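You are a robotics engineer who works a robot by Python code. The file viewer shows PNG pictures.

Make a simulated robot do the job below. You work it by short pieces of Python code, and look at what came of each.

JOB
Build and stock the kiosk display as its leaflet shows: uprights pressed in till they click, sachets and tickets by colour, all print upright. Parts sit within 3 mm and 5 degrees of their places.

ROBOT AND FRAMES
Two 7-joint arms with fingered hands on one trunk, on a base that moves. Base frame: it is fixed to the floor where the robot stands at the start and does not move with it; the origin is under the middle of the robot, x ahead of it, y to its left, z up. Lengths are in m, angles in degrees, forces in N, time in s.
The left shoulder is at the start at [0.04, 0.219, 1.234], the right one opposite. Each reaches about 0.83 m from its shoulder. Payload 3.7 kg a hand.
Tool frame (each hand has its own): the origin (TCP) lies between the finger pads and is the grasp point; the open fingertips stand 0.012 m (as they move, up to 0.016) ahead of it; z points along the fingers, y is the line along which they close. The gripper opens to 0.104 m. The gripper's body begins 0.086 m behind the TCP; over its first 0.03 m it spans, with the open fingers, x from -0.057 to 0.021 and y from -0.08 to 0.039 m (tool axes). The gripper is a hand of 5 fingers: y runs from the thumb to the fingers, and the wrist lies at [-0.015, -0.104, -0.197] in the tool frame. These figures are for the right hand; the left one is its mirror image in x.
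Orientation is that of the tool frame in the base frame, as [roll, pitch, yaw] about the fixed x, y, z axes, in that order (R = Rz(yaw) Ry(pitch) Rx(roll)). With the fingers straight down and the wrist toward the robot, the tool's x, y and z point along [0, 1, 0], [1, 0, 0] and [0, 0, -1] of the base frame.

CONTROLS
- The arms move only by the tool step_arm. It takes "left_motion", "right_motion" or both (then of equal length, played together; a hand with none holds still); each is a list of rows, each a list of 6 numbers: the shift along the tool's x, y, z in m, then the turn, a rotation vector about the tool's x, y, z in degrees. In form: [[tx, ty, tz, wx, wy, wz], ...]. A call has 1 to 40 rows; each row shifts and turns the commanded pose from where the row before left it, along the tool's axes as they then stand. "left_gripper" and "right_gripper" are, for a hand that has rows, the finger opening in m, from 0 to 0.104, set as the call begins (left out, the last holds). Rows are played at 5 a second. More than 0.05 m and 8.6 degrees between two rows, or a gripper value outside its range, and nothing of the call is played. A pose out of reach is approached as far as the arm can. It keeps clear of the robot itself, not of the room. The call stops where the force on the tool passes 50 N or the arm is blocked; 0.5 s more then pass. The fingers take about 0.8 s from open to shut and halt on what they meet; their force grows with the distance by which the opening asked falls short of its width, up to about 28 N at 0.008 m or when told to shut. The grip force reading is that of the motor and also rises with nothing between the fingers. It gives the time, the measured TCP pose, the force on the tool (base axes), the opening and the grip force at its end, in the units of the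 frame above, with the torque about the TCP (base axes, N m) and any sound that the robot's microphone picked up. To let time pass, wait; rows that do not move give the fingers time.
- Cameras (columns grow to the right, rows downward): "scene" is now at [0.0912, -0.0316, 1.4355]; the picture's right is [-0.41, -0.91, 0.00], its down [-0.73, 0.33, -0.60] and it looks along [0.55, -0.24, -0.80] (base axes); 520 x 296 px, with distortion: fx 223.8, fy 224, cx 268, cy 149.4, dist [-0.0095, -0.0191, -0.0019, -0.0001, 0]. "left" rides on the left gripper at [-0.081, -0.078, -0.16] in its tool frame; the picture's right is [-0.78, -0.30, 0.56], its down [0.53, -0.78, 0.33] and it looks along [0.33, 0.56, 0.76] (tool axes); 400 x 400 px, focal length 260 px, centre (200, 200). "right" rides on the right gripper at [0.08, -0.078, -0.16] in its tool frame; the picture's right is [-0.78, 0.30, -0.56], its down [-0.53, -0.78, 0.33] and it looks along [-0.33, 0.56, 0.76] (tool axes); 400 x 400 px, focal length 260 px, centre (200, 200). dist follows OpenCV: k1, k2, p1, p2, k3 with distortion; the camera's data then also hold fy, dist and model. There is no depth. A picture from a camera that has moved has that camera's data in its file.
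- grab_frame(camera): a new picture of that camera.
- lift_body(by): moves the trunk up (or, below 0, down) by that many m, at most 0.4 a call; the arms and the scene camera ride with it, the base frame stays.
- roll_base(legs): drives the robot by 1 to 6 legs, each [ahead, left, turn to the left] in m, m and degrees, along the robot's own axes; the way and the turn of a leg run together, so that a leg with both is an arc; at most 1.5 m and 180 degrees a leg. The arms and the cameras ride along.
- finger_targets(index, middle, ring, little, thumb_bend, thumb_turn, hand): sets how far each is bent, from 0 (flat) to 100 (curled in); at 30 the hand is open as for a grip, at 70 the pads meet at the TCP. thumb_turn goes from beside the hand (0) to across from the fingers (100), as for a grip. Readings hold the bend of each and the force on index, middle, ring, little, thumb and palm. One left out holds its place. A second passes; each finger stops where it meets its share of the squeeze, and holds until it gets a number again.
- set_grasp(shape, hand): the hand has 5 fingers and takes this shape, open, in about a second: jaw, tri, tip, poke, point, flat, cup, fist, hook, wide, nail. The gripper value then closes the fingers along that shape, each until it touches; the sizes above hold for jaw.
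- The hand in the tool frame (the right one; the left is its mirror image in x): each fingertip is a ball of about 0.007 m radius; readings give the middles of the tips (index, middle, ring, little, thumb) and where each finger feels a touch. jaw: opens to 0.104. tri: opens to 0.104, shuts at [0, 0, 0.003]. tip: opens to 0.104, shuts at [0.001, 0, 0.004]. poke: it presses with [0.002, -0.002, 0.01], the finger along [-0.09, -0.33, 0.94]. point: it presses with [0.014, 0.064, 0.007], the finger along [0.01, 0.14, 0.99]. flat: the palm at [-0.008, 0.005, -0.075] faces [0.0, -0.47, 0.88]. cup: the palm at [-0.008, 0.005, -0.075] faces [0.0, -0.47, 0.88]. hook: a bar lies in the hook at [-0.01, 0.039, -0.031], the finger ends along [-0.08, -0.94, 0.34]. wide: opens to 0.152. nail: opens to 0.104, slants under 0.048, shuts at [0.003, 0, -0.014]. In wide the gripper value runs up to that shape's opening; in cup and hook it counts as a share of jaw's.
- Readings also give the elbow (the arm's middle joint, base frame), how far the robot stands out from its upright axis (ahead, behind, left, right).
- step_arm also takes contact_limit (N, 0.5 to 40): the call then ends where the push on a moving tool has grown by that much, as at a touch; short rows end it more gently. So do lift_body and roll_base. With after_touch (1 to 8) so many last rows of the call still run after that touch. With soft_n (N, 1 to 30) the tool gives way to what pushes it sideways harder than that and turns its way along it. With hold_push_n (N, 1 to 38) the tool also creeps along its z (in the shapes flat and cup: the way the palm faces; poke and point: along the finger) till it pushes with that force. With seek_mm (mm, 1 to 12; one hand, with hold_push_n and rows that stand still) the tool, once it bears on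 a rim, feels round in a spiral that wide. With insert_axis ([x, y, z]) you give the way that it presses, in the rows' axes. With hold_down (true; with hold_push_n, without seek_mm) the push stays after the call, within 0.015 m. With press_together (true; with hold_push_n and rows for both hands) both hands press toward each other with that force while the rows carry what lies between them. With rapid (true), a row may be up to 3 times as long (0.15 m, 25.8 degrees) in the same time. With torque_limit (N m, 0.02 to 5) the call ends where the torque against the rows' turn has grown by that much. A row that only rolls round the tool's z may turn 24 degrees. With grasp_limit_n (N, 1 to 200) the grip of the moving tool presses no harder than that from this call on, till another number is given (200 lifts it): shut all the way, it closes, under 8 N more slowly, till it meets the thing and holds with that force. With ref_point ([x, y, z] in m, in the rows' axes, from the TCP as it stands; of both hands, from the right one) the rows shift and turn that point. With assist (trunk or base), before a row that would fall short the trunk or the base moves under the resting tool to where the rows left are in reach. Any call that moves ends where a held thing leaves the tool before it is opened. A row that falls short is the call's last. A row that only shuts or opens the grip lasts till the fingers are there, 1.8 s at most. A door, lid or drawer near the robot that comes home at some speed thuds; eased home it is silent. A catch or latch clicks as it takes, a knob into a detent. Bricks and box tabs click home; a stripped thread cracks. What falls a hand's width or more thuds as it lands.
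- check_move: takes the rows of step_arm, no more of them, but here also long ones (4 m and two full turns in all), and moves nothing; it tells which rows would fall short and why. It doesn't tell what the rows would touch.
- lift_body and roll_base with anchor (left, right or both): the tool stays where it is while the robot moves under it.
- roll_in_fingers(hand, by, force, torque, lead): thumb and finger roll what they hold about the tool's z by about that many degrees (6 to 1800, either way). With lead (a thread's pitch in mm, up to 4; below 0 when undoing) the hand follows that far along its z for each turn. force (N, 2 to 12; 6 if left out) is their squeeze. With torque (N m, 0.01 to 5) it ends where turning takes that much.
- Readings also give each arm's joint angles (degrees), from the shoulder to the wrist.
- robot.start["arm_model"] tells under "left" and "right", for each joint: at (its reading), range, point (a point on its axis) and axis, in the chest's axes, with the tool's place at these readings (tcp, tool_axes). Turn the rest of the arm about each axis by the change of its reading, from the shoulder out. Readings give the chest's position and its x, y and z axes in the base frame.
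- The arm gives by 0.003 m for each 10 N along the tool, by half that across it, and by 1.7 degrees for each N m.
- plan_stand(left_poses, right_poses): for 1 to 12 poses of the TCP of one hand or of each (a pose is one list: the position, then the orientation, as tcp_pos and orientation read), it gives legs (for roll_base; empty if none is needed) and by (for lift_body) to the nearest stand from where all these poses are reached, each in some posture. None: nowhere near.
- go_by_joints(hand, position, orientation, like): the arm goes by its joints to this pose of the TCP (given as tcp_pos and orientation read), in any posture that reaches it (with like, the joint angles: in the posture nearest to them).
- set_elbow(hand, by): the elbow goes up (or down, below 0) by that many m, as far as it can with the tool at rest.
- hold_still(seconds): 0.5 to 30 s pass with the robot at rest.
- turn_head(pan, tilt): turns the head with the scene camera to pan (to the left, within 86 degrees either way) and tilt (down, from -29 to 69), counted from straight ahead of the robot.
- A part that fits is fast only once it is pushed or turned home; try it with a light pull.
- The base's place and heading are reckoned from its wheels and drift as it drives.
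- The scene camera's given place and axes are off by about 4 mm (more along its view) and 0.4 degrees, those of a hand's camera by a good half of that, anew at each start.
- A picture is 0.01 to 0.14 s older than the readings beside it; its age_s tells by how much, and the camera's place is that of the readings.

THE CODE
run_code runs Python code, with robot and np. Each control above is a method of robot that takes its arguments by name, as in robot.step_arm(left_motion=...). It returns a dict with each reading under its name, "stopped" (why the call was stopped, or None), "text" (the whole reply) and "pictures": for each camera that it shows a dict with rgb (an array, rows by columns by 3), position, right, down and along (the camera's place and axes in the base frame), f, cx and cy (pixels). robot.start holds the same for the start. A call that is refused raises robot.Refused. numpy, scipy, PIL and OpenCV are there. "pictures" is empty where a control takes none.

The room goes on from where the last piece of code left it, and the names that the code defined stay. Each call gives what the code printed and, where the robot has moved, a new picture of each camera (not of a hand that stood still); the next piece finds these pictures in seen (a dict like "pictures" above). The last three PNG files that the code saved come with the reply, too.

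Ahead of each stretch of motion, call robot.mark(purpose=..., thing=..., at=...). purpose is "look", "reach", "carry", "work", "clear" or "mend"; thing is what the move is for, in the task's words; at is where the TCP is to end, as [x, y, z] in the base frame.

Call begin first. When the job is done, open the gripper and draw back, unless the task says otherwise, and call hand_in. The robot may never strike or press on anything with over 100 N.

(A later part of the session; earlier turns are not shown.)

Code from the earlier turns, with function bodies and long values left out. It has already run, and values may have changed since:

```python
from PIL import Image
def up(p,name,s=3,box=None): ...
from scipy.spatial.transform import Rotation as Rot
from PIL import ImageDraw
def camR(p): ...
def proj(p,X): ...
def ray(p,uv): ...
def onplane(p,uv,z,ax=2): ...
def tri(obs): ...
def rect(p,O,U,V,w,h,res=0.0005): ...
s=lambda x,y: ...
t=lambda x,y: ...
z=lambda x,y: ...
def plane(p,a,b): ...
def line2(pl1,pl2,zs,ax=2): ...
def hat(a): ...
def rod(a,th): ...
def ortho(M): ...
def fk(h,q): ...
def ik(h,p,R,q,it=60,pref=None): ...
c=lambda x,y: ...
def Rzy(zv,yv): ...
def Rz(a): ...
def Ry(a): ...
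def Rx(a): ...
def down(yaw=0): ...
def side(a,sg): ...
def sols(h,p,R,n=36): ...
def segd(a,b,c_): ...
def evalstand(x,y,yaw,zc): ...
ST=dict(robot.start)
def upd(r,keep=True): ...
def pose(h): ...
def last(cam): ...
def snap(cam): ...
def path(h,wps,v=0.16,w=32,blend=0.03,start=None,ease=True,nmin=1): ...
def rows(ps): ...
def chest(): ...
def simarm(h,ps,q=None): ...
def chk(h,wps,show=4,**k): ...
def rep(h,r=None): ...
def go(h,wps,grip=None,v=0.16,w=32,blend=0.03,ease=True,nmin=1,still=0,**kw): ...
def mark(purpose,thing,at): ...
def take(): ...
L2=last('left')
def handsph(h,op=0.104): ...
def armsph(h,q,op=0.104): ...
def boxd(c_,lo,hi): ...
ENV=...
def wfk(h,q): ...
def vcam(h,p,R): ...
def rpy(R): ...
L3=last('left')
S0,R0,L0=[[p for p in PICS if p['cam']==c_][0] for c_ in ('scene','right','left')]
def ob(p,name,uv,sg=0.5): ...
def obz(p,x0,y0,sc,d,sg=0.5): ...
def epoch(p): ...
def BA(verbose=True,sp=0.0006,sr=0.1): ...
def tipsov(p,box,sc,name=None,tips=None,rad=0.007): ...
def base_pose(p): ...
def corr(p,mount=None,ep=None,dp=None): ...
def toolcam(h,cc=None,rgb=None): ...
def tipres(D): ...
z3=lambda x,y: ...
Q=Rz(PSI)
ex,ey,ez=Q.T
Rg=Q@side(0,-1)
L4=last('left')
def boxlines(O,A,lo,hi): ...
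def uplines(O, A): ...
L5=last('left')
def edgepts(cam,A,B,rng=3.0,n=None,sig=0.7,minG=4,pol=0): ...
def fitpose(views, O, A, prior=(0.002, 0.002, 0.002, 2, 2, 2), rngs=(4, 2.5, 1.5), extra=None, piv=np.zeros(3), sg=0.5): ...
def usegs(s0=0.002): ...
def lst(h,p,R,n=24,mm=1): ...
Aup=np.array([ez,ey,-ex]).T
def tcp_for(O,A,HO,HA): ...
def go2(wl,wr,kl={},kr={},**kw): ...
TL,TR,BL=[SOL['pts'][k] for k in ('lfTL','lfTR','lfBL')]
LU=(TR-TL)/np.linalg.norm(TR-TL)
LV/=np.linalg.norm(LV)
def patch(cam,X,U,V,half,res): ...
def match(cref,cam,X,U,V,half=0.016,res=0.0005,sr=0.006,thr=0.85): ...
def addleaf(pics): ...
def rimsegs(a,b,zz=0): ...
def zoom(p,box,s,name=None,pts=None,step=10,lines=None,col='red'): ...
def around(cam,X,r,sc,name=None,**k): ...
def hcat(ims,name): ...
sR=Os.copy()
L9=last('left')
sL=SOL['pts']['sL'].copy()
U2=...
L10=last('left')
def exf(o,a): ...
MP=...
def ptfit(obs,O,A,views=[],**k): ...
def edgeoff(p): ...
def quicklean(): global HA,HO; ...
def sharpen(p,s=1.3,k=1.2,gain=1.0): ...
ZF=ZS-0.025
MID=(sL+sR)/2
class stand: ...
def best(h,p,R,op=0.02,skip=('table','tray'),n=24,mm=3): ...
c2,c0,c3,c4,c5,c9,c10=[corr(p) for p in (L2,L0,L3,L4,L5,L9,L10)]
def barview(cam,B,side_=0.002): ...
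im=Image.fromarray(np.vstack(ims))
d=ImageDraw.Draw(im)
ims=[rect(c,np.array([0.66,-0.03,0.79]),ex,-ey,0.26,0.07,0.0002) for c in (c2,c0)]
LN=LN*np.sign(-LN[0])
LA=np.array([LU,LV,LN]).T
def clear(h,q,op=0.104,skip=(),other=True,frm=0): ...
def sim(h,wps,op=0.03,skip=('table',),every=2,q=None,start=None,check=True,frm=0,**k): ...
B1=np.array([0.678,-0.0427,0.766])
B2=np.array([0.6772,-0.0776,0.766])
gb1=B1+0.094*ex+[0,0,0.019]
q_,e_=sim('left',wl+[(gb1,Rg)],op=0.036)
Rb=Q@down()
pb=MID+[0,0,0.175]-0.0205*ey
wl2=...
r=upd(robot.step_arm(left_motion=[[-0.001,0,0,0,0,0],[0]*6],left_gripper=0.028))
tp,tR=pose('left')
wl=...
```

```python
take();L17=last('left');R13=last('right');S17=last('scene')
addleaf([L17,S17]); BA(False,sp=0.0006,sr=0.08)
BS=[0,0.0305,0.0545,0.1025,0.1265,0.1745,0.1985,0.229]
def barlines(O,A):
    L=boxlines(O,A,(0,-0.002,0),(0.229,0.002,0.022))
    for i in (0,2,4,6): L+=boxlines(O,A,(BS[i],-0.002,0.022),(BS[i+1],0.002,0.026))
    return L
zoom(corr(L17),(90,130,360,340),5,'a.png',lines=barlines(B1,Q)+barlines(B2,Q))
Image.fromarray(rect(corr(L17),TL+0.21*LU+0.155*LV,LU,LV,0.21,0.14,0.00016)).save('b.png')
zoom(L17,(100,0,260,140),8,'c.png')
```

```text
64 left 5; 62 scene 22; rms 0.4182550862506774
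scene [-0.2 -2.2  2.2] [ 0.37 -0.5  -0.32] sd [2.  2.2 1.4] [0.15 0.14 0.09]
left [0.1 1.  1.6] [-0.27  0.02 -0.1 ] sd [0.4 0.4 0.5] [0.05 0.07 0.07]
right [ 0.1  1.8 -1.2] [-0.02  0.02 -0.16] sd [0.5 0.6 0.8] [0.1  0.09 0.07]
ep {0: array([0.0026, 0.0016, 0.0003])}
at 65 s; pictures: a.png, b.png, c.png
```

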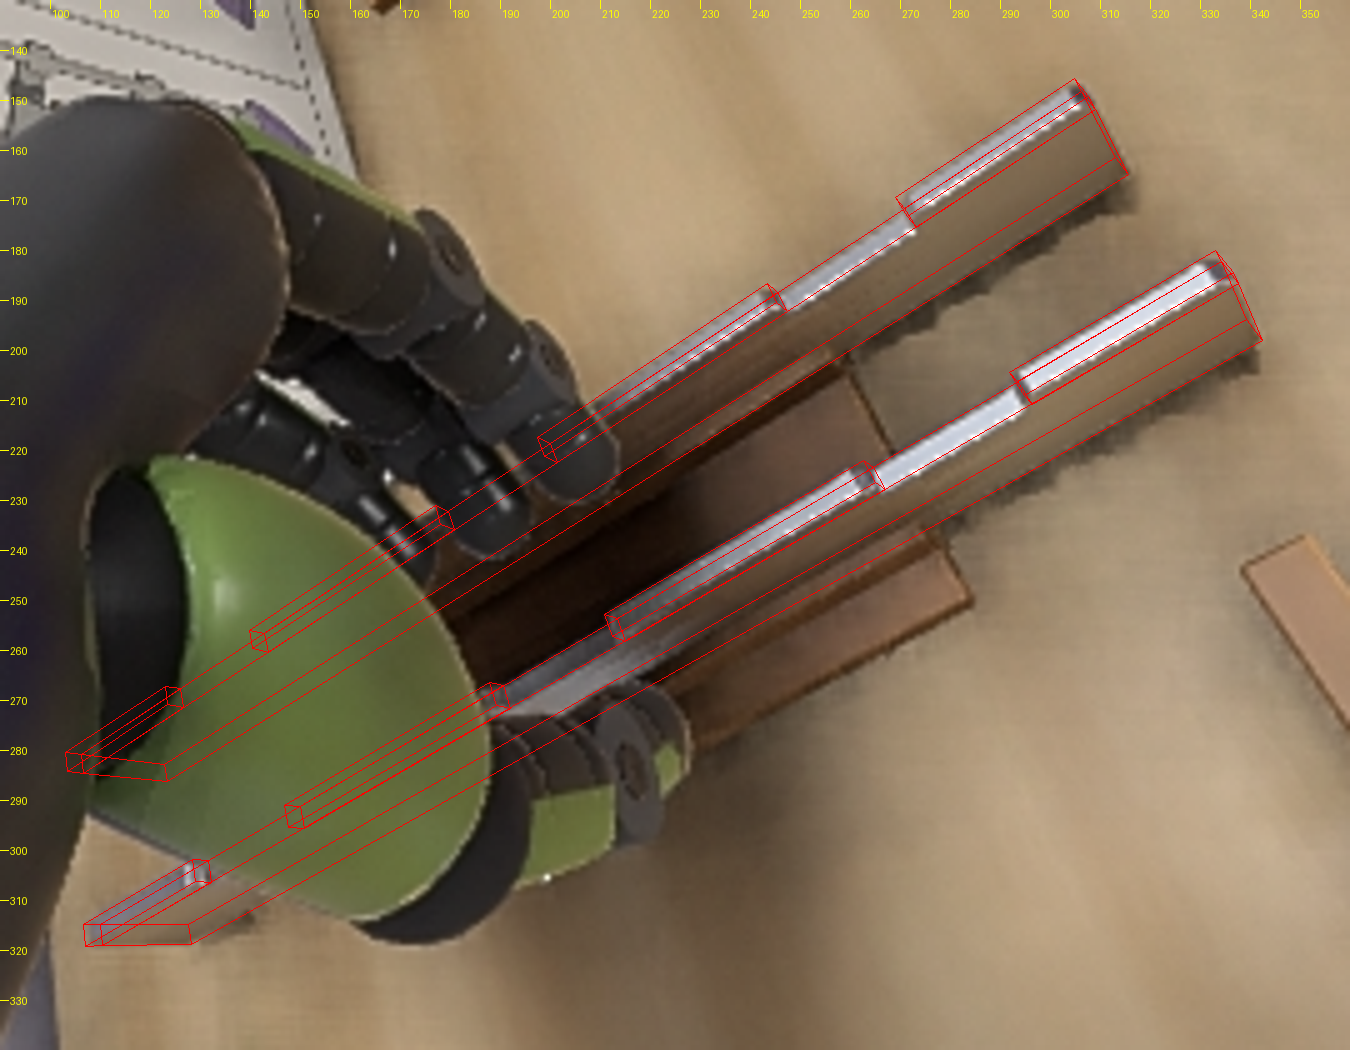

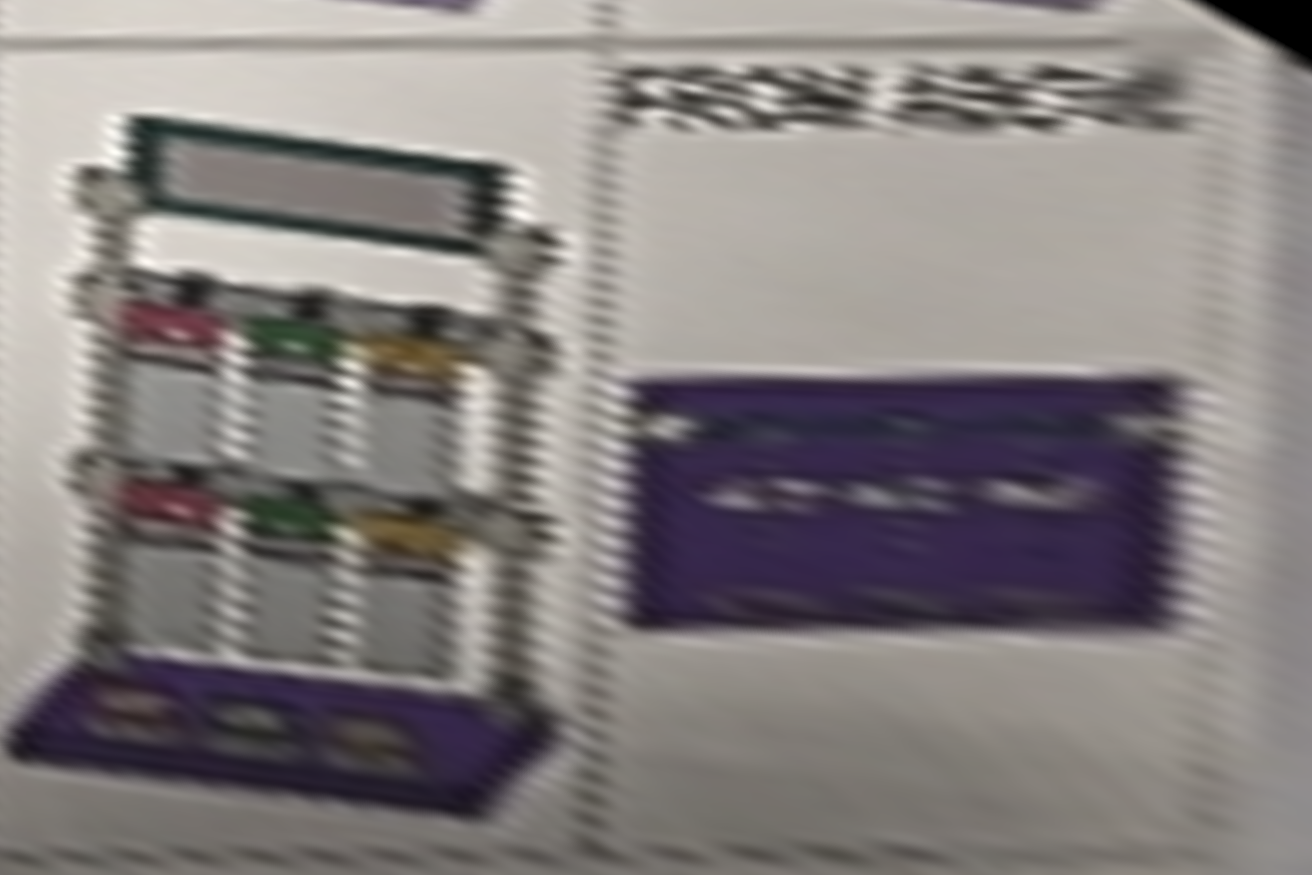

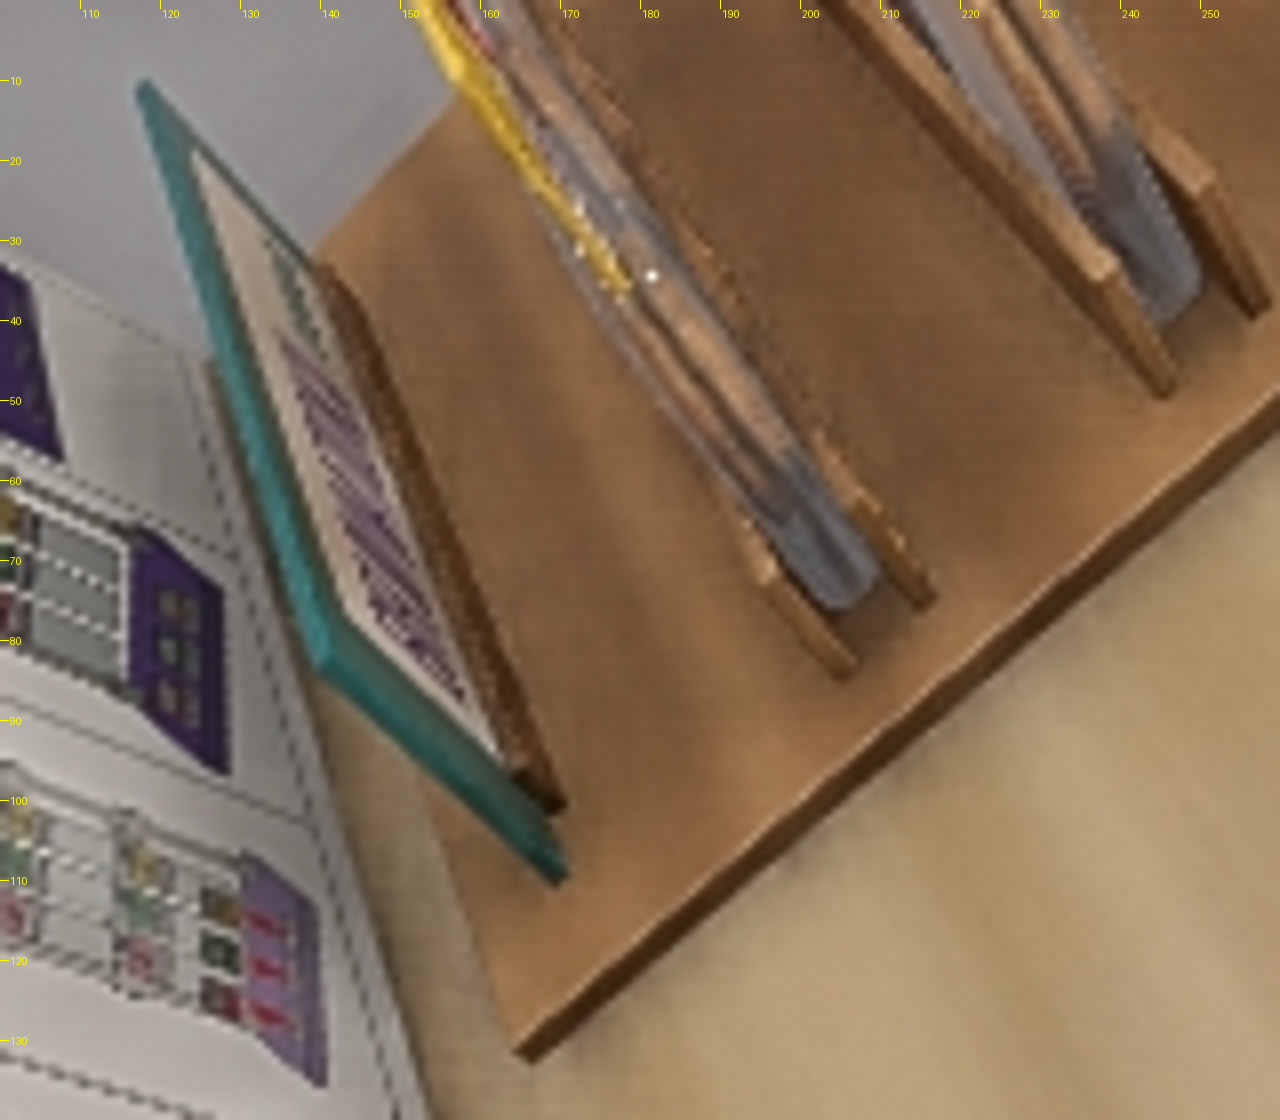

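```python
gb1=B1+0.097*ex-0.001*ey+[0,0,0.0192]
go('left',[(gb1,Rg)],v=0.06,contact_limit=6)
mark('work','lower bar',gb1)
r=upd(robot.step_arm(left_motion=[[0]*6]*2,left_gripper=0.0)); rep('left',r); print(ST['left_fingertips'])
L18=snap('left'); zoom(corr(L18),(90,120,360,340),5,'a.png',lines=barlines(B1,Q))
```

```text
left t 67.3 stop: stopped in row 5 (left hand): the force on the tool changed by as much as was asked; the commanded pose now lies on the row's line, as far along as the tool got p [0.7749, -0.0469, 0.7908] o [179.6, -0.2, -1.9] F [-0.5, 1.9, 2.1] M [-0.11, 0.01, -0.02] w 0.0284 g 0.1 ff [0.1, 2.0, 0.0, 0.1, 0.0, 0.1] 
   q [63.6, 3.1, -83.0, 28.7, 109.9, -50.8, -71.4] E [0.5715, 0.2185, 1.0972]
   >> left joints allow a turn about the tool's z of: [0.0, -20.0]
   >> stopped in row 5 (left hand): the force on the tool changed by as much as was asked; the commanded pose now lies on the row's line, as far along as the tool got
left t 69.4 stop: None p [0.7754, -0.0486, 0.7901] o [-179.8, 0.1, -2.6] F [0.8, -0.8, -0.4] M [0.0, -0.07, -0.16] w 0.0 g 28.0 ff [14.2, 6.4, 7.0, 0.0, 25.6, 0.0] 
   q [63.8, 2.7, -83.0, 28.0, 109.8, -51.6, -71.8] E [0.571, 0.2167, 1.0982]
   >> left joints allow a turn about the tool's z of: [0.0, -20.0]
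[[-0.0054, 0.0044, 0.0042], [0.0115, 0.0064, 0.0031], [0.0281, 0.0047, 0.0012], [0.0416, 0.0018, -0.0118], [0.0006, -0.0072, 0.0018]]
at 69 s; pictures: scene, left, a.png
```

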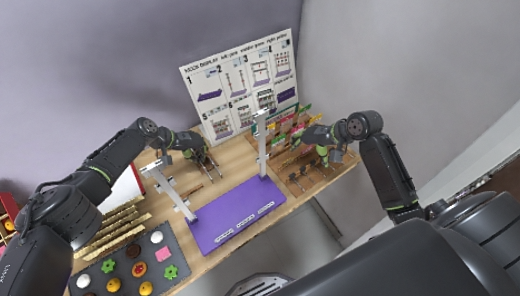

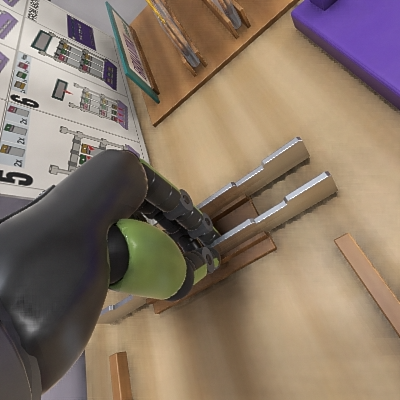

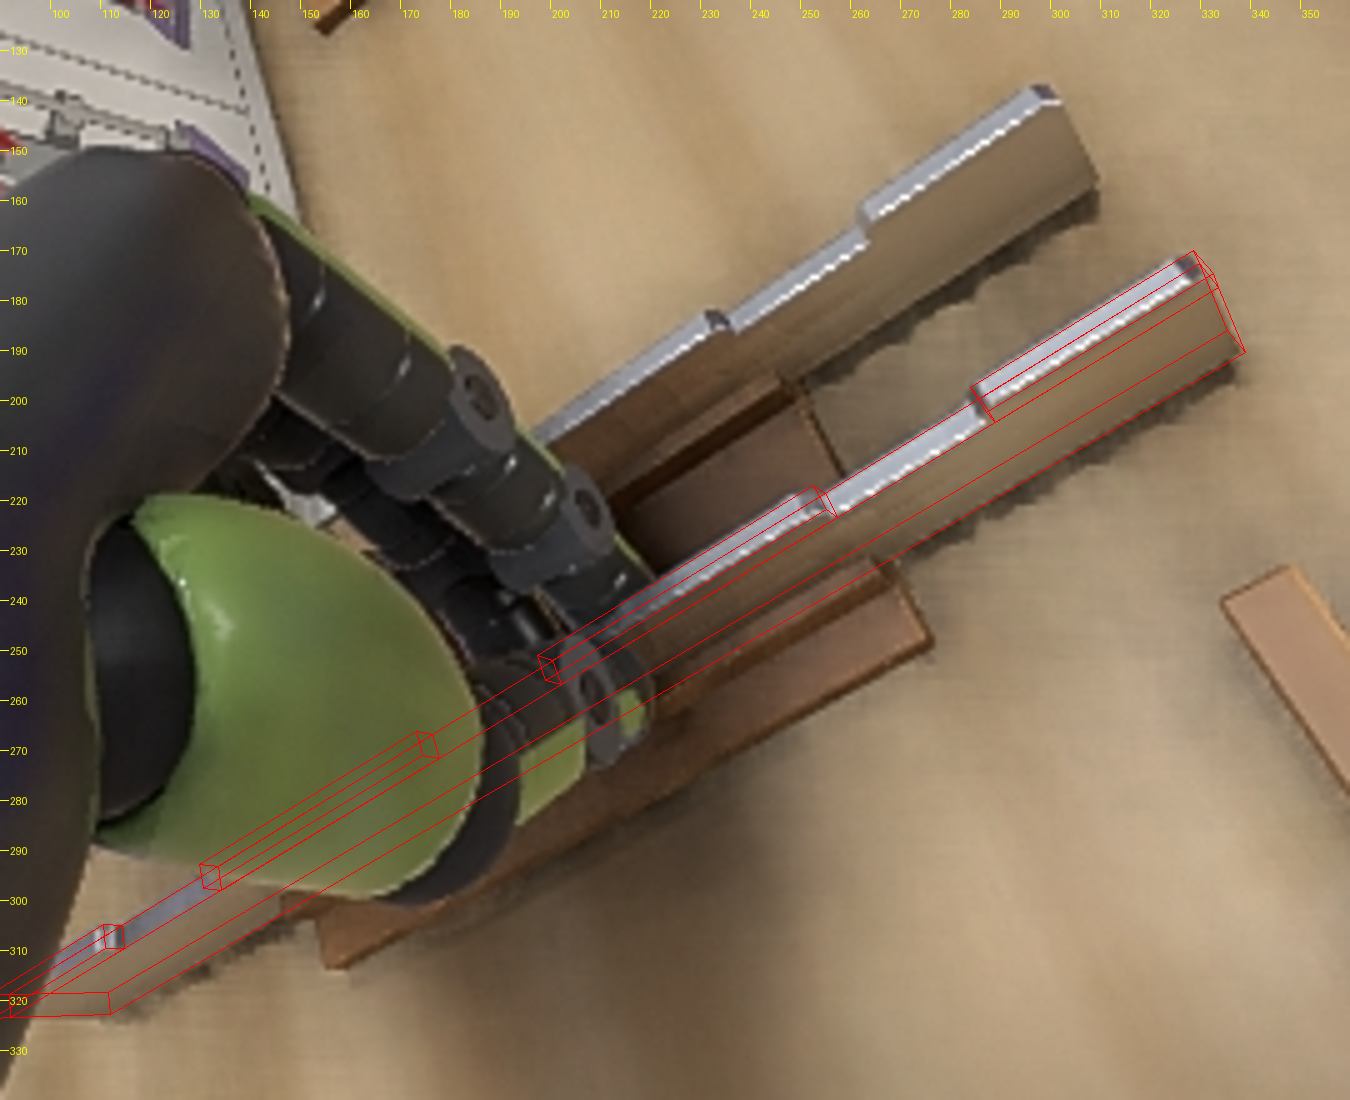

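```python
mark('mend','lower bar',gb1)
r=upd(robot.step_arm(left_motion=[[0]*6]*2,left_gripper=0.016)); rep('left',r)
gb1=B1+0.097*ex-0.0005*ey+[0,0,0.019]
r=go('left',[(gb1,Rg)],v=0.03,contact_limit=4)
if not r['stopped']:
    r=upd(robot.step_arm(left_motion=[[0]*6]*2,left_gripper=0.0)); rep('left',r); print(ST['left_fingertips'])
L18=snap('left'); zoom(corr(L18),(90,120,360,340),5,'a.png',lines=barlines(B1,Q)+barlines(B2,Q))
```

```text
left t 71.4 stop: None p [0.7733, -0.0473, 0.7908] o [-179.9, 0.2, -2.3] F [0.7, -0.6, -0.5] M [0.01, -0.05, 0.03] w 0.0179 g 0.1 ff [0.0, 0.3, 0.0, 0.1, 0.0, 0.1] 
   q [63.7, 3.2, -83.2, 29.0, 109.6, -51.2, -70.9] E [0.5728, 0.2205, 1.0972]
   >> left joints allow a turn about the tool's z of: [0.0, -20.0]
left t 72.5 stop: None p [0.7749, -0.0458, 0.7848] o [179.8, 0.0, -2.1] F [-1.1, 1.8, 1.5] M [-0.03, 0.03, 0.0] w 0.0168 g 0.0 ff [0.1, 1.7, 0.0, 0.0, 0.0, 0.1] 
   q [63.0, 2.2, -82.2, 26.3, 110.0, -51.3, -73.4] E [0.57, 0.2142, 1.0961]
   >> left joints allow a turn about the tool's z of: [0.0, -20.0]
left t 73.9 stop: None p [0.7753, -0.0492, 0.7854] o [179.7, -0.2, -2.7] F [2.1, -4.7, 1.1] M [-0.07, 0.01, -0.27] w 0.0001 g 27.9 ff [13.8, 9.5, 6.2, 2.1, 25.2, 0.1] 
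   q [63.1, 2.2, -82.2, 26.5, 110.1, -51.3, -73.8] E [0.57, 0.2142, 1.0961]
   >> left joints allow a turn about the tool's z of: [0.0, -20.0]
[[-0.0058, 0.0061, 0.0033], [0.0105, 0.0068, 0.0056], [0.0276, 0.0058, 0.0017], [0.0436, 0.0033, -0.0118], [-0.0002, -0.0066, 0.0026]]
at 74 s; pictures: scene, left, a.png
```

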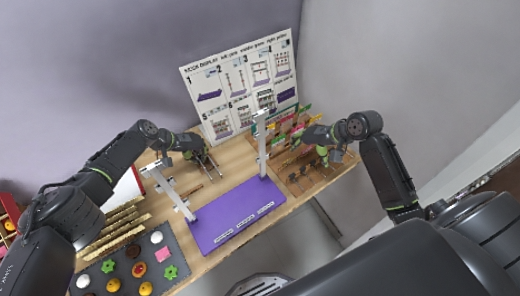

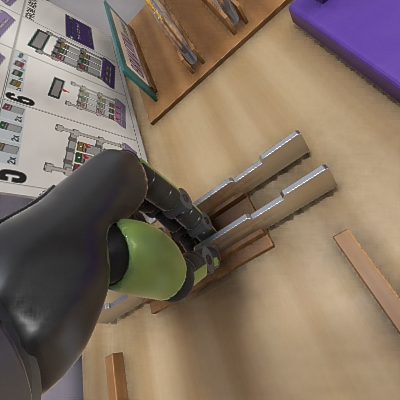

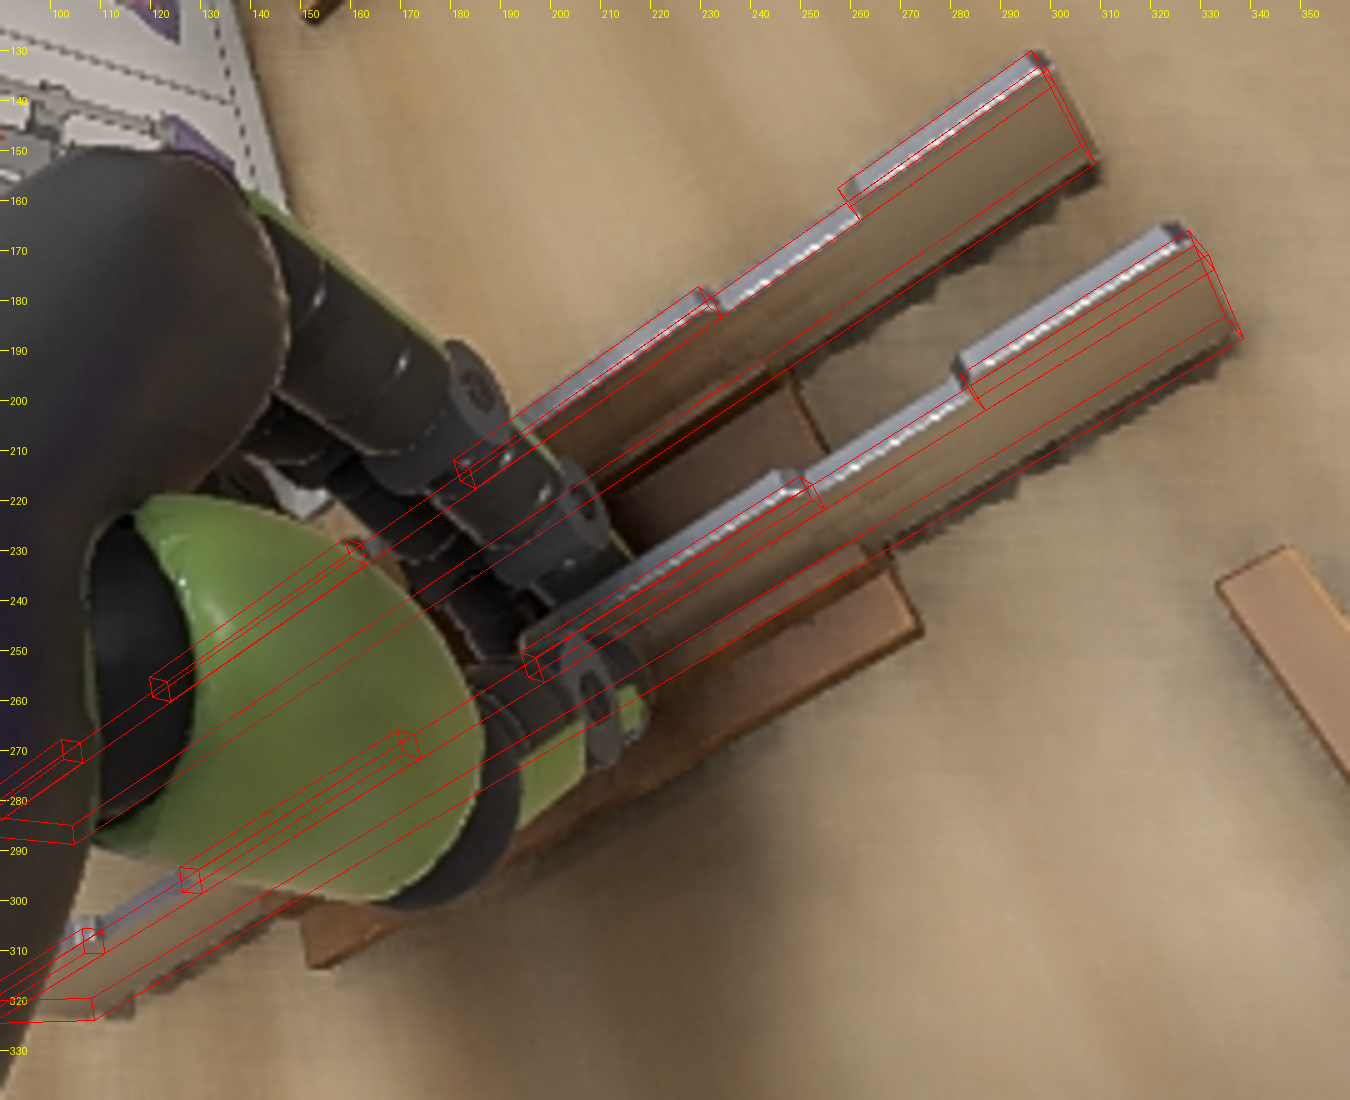

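```python
tp,tR=pose('left')
pstop=np.array([0.64,-0.0775,0.968])
wl=[(tp+[0,0.001,0.035],tR),(tp+[-0.012,-0.004,0.13],Rg),([0.725,-0.068,0.975],Q@down(-45)),([0.68,-0.079,0.975],Q@down(-8)),(pstop,Rb)]
q_,e_=sim('left',wl,op=0.005,v=0.12,w=28,every=3)
mark('carry','lower bar',MID+[0,0,0.11]-0.0175*ey)
go('left',wl,v=0.12,w=28)
```

```text
25 rows: every row is in reach
   [ 0.775 -0.049  0.785] [ 63   0 -81  22 111 -52 -76] e0.000 E [0.57 0.2  1.1 ] (0.025, 'leaf:10')
   [ 0.774 -0.049  0.825] [ 67   7 -84  38 108 -52 -64] e0.000 E [0.58 0.24 1.11] (0.032, 'leaf:10')
   [ 0.766 -0.052  0.894] [ 73  14 -87  54 105 -53 -50] e0.000 E [0.6  0.27 1.15] (0.054, 'leaf:10')
   [ 0.754 -0.057  0.931] [ 79  19 -92  69  97 -46 -24] e0.000 E [0.61 0.3  1.18] (0.045, 'upL:22')
   [ 0.74  -0.062  0.952] [  86   21 -100   81   79  -42   14] e0.000 E [0.61 0.31 1.21] (0.058, 'upL:22')
   [ 0.725 -0.068  0.972] [  90   20 -102   89   63  -49   47] e0.000 E [0.61 0.3  1.23] (0.054, 'upL:21')
   [ 0.706 -0.073  0.975] [  90   16 -102   94   54  -62   72] e0.000 E [0.61 0.28 1.23] (0.049, 'upL:21')
   [ 0.686 -0.077  0.975] [  90   11 -101   95   51  -77   91] e0.000 E [0.61 0.25 1.23] (0.043, 'upR:22')
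   [ 0.644 -0.078  0.969] [  88    5 -101   99   51  -89  107] e0.000 E [0.61 0.22 1.22] (0.034, 'upR:22')
   [ 0.64  -0.078  0.968] [  88    5 -101   99   51  -91  109] e0.000 E [0.6  0.22 1.22] (0.035, 'upR:22')
left t 79.4 stop: None p [0.6385, -0.0759, 0.9658] o [179.9, -0.2, 88.5] F [0.0, -0.2, -0.5] M [-0.03, 0.01, -0.01] w 0.0001 g 27.8 ff [17.8, 6.2, 2.5, 0.1, 26.6, 0.1] 
   q [86.7, 5.1, -99.9, 99.5, 49.6, -92.3, 108.9] E [0.6052, 0.226, 1.2145]
   >> left joints allow a turn about the tool's z of: [210.0, -100.0]
at 79 s; pictures: scene, left
```

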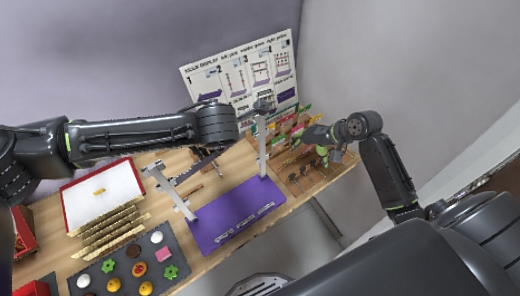

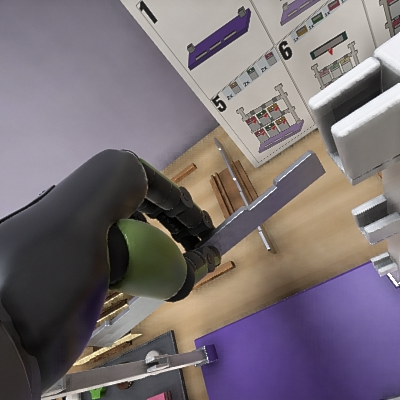

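```python
take();L19=last('left');S19=last('scene');R19=snap('right')
addleaf([L19,S19]); BA(False,sp=0.0006,sr=0.08)
tp,tR=pose('left'); p18,R18=L18['tcp']; HO=R18.T@(B1-0.0015*ey-p18); HA=Rg.T@Q; print(HO)
UL=uplines(np.r_[sL[:2],ZF],Aup)+uplines(np.r_[sR[:2],ZF],Aup)
zoom(corr(L19),(190,30,400,310),5,'a.png',lines=barlines(tp+tR@HO,tR@HA)+UL)
zoom(corr(L19),(30,250,240,400),6,'b.png',lines=barlines(tp+tR@HO,tR@HA)+UL)
zoom(corr(S19),(130,90,290,230),8,'c.png',lines=barlines(tp+tR@HO,tR@HA)+UL)
```

```text
69 left 8; 67 scene 16; rms 0.4114773585486875
scene [-0.1 -2.3  2.4] [ 0.38 -0.5  -0.31] sd [1.9 2.1 1.4] [0.15 0.13 0.08]
left [0.1 1.  1.6] [-0.27  0.01 -0.1 ] sd [0.4 0.4 0.5] [0.05 0.07 0.06]
right [ 0.1  1.7 -1.2] [-0.    0.03 -0.15] sd [0.5 0.6 0.8] [0.1  0.09 0.07]
ep {0: array([0.0026, 0.0017, 0.0002])}
[-0.0976 -0.0005  0.0191]
at 79 s; pictures: a.png, b.png, c.png
```

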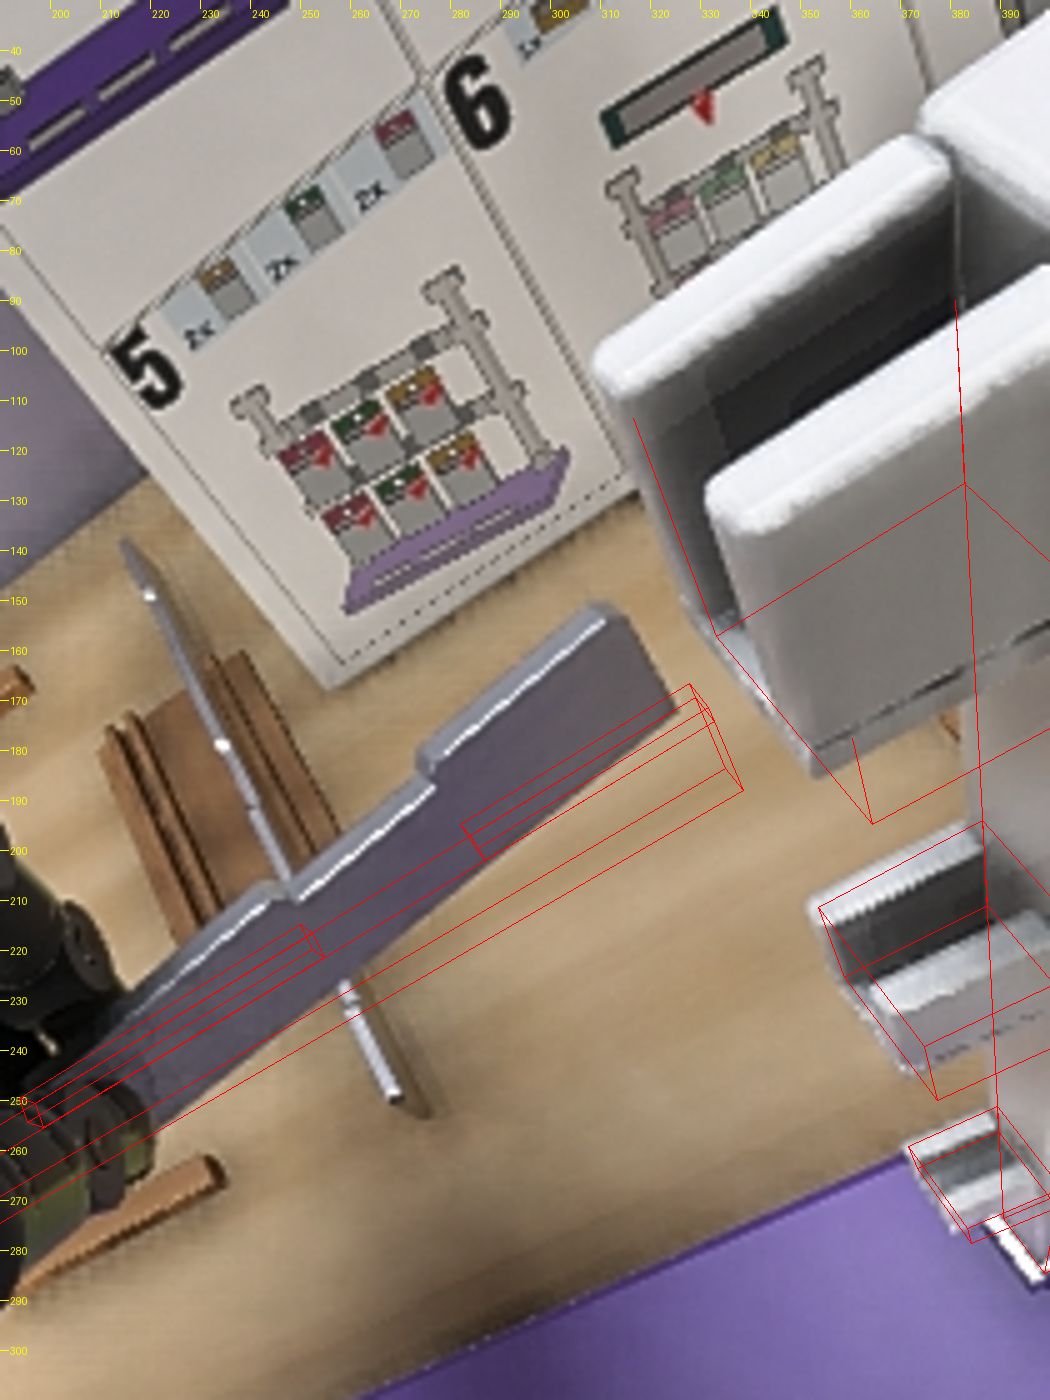

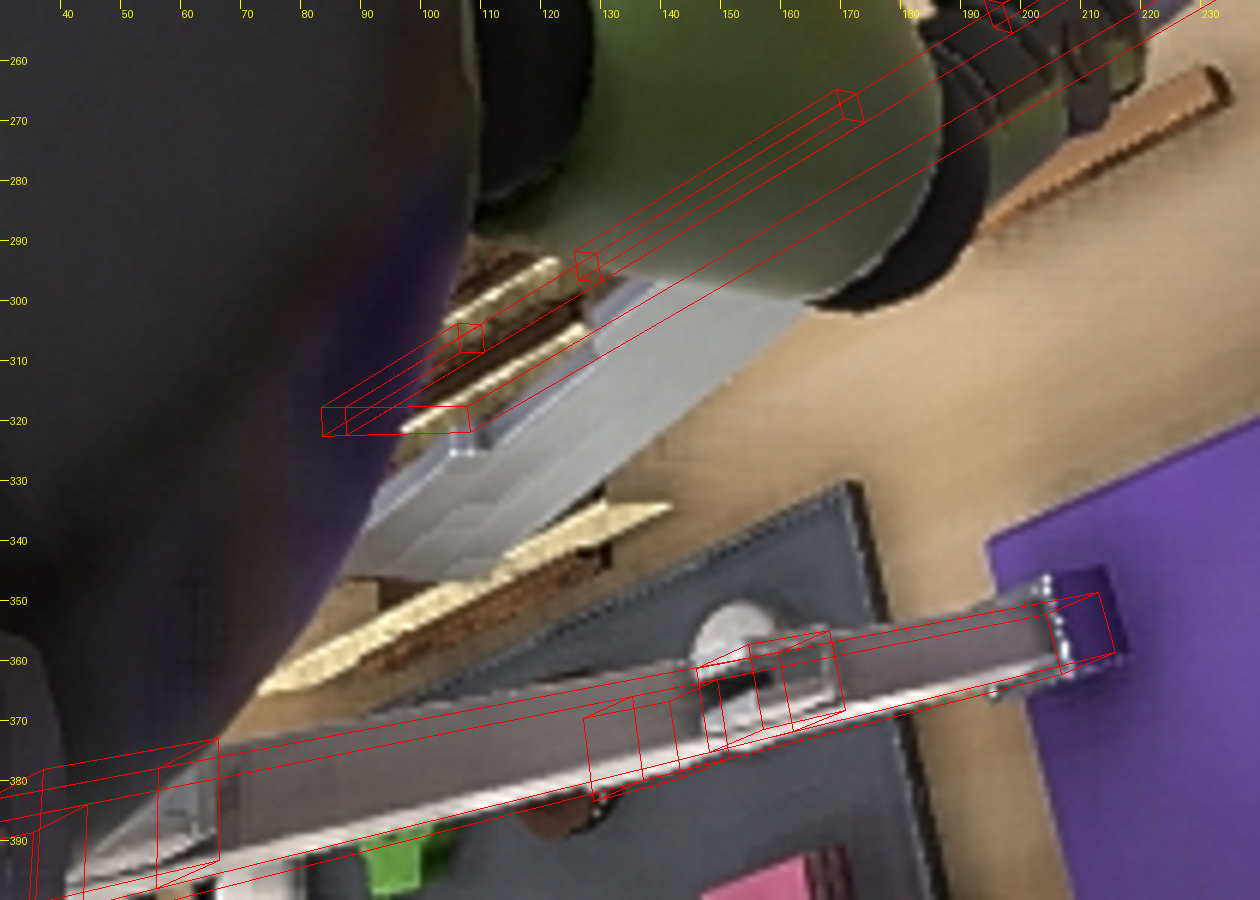

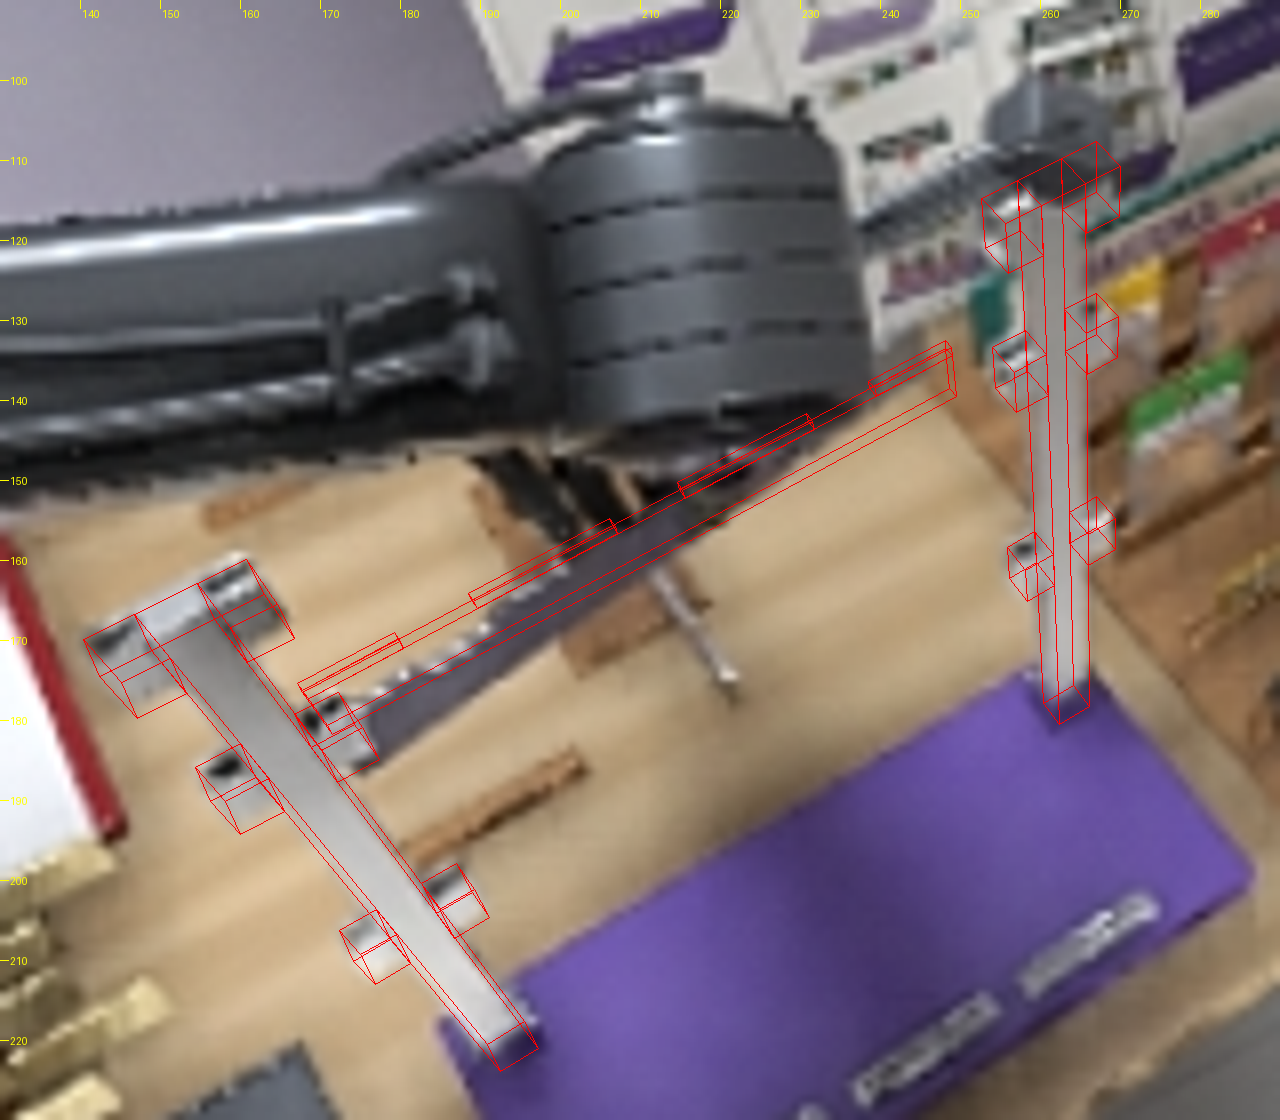

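```python
cL,cS,cR=corr(L19),corr(S19),corr(R19)
R19['pos0'],R19['M0']=base_pose(R13); addleaf([R19]); BA(False,sp=0.0006,sr=0.08); cL,cS,cR=corr(L19),corr(S19),corr(R19)
MP.update({'B0b':(0,0.002,0),'B1t':(0.0305,-0.002,0.026),'B1n':(0.0305,0.002,0.022),'B2n':(0.0545,0.002,0.022),'B2t':(0.0545,-0.002,0.026),'B7b':(0.229,0.002,0),'B6t':(0.1985,0.002,0.026),'B6n':(0.1985,0.002,0.022)})
a5=lambda x,y:(190+x/5,30+y/5); b6=lambda x,y:(30+x/6,250+y/6)
ob_={'B0b':a5(680,712),'B1t':a5(414,752),'B1n':a5(438,785),'B2n':a5(298,903),'B2t':a5(268,880),'B7b':b6(478,582),'B6t':b6(452,455),'B6n':b6(478,455)}
segB=[((0.003,0.002,0),(0.075,0.002,0)),((0.175,0.002,0),(0.226,0.002,0)),((0.003,-0.002,0.026),(0.028,-0.002,0.026)),((0.034,-0.002,0.022),(0.05,-0.002,0.022)),((0.058,-0.002,0.026),(0.08,-0.002,0.026)),((0,0.002,0.003),(0,0.002,0.02))]
piv=np.array([0.097,0,0.016]); A0=tR@HA@Rz(8); O0=tp+tR@HO+tR@HA@piv-A0@piv
Ob,Ab=ptfit([(cL,ob_)],O0,A0,[(cL,segB),(cS,[((0.13,0.002,0),(0.22,0.002,0))])],rngs=(4,2.5,1.5))
Abar=np.array([ey,-ex,ez]).T
print('rot',np.degrees(Rot.from_matrix(Ab@Abar.T).as_rotvec()),'in hand',tR.T@(Ob+Ab@piv-tp))
zoom(cL,(80,130,340,360),5,'a.png',lines=barlines(Ob,Ab))
hcat([around(cR,sR+[0,0.012,0.095],45,8,lines=UL),around(corr(L9),sR+[0,0.012,0.15],75,5,lines=UL)],'b.png')
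```

```text
70 right 7; rms 0.4119593501773996
scene [-0.1 -2.4  2.5] [ 0.39 -0.49 -0.31] sd [1.9 2.1 1.4] [0.15 0.13 0.08]
left [0.1 1.  1.6] [-0.27  0.01 -0.1 ] sd [0.4 0.4 0.5] [0.05 0.07 0.06]
right [ 0.1  1.7 -1.3] [ 0.01  0.04 -0.13] sd [0.5 0.6 0.8] [0.1  0.09 0.07]
ep {0: array([0.0027, 0.0016, 0.0002])}
fit mm [-0.5  0.4  2.2] deg [ 4.02 -0.54  0.95] sd [0.2 0.4 0.6] [0.79 0.26 0.15] rms 1.92 n 63
[ 0.   0.2  0.1  1.7  1.1  1.6  0.5  1.6  0.8  0.  -0.4 -0.2  1.5  1.4  1.3  1.6]
rot [0.5809 3.9182 9.6518] in hand [-0.0011 -0.0008  0.0008]
at 79 s; pictures: a.png, b.png
```

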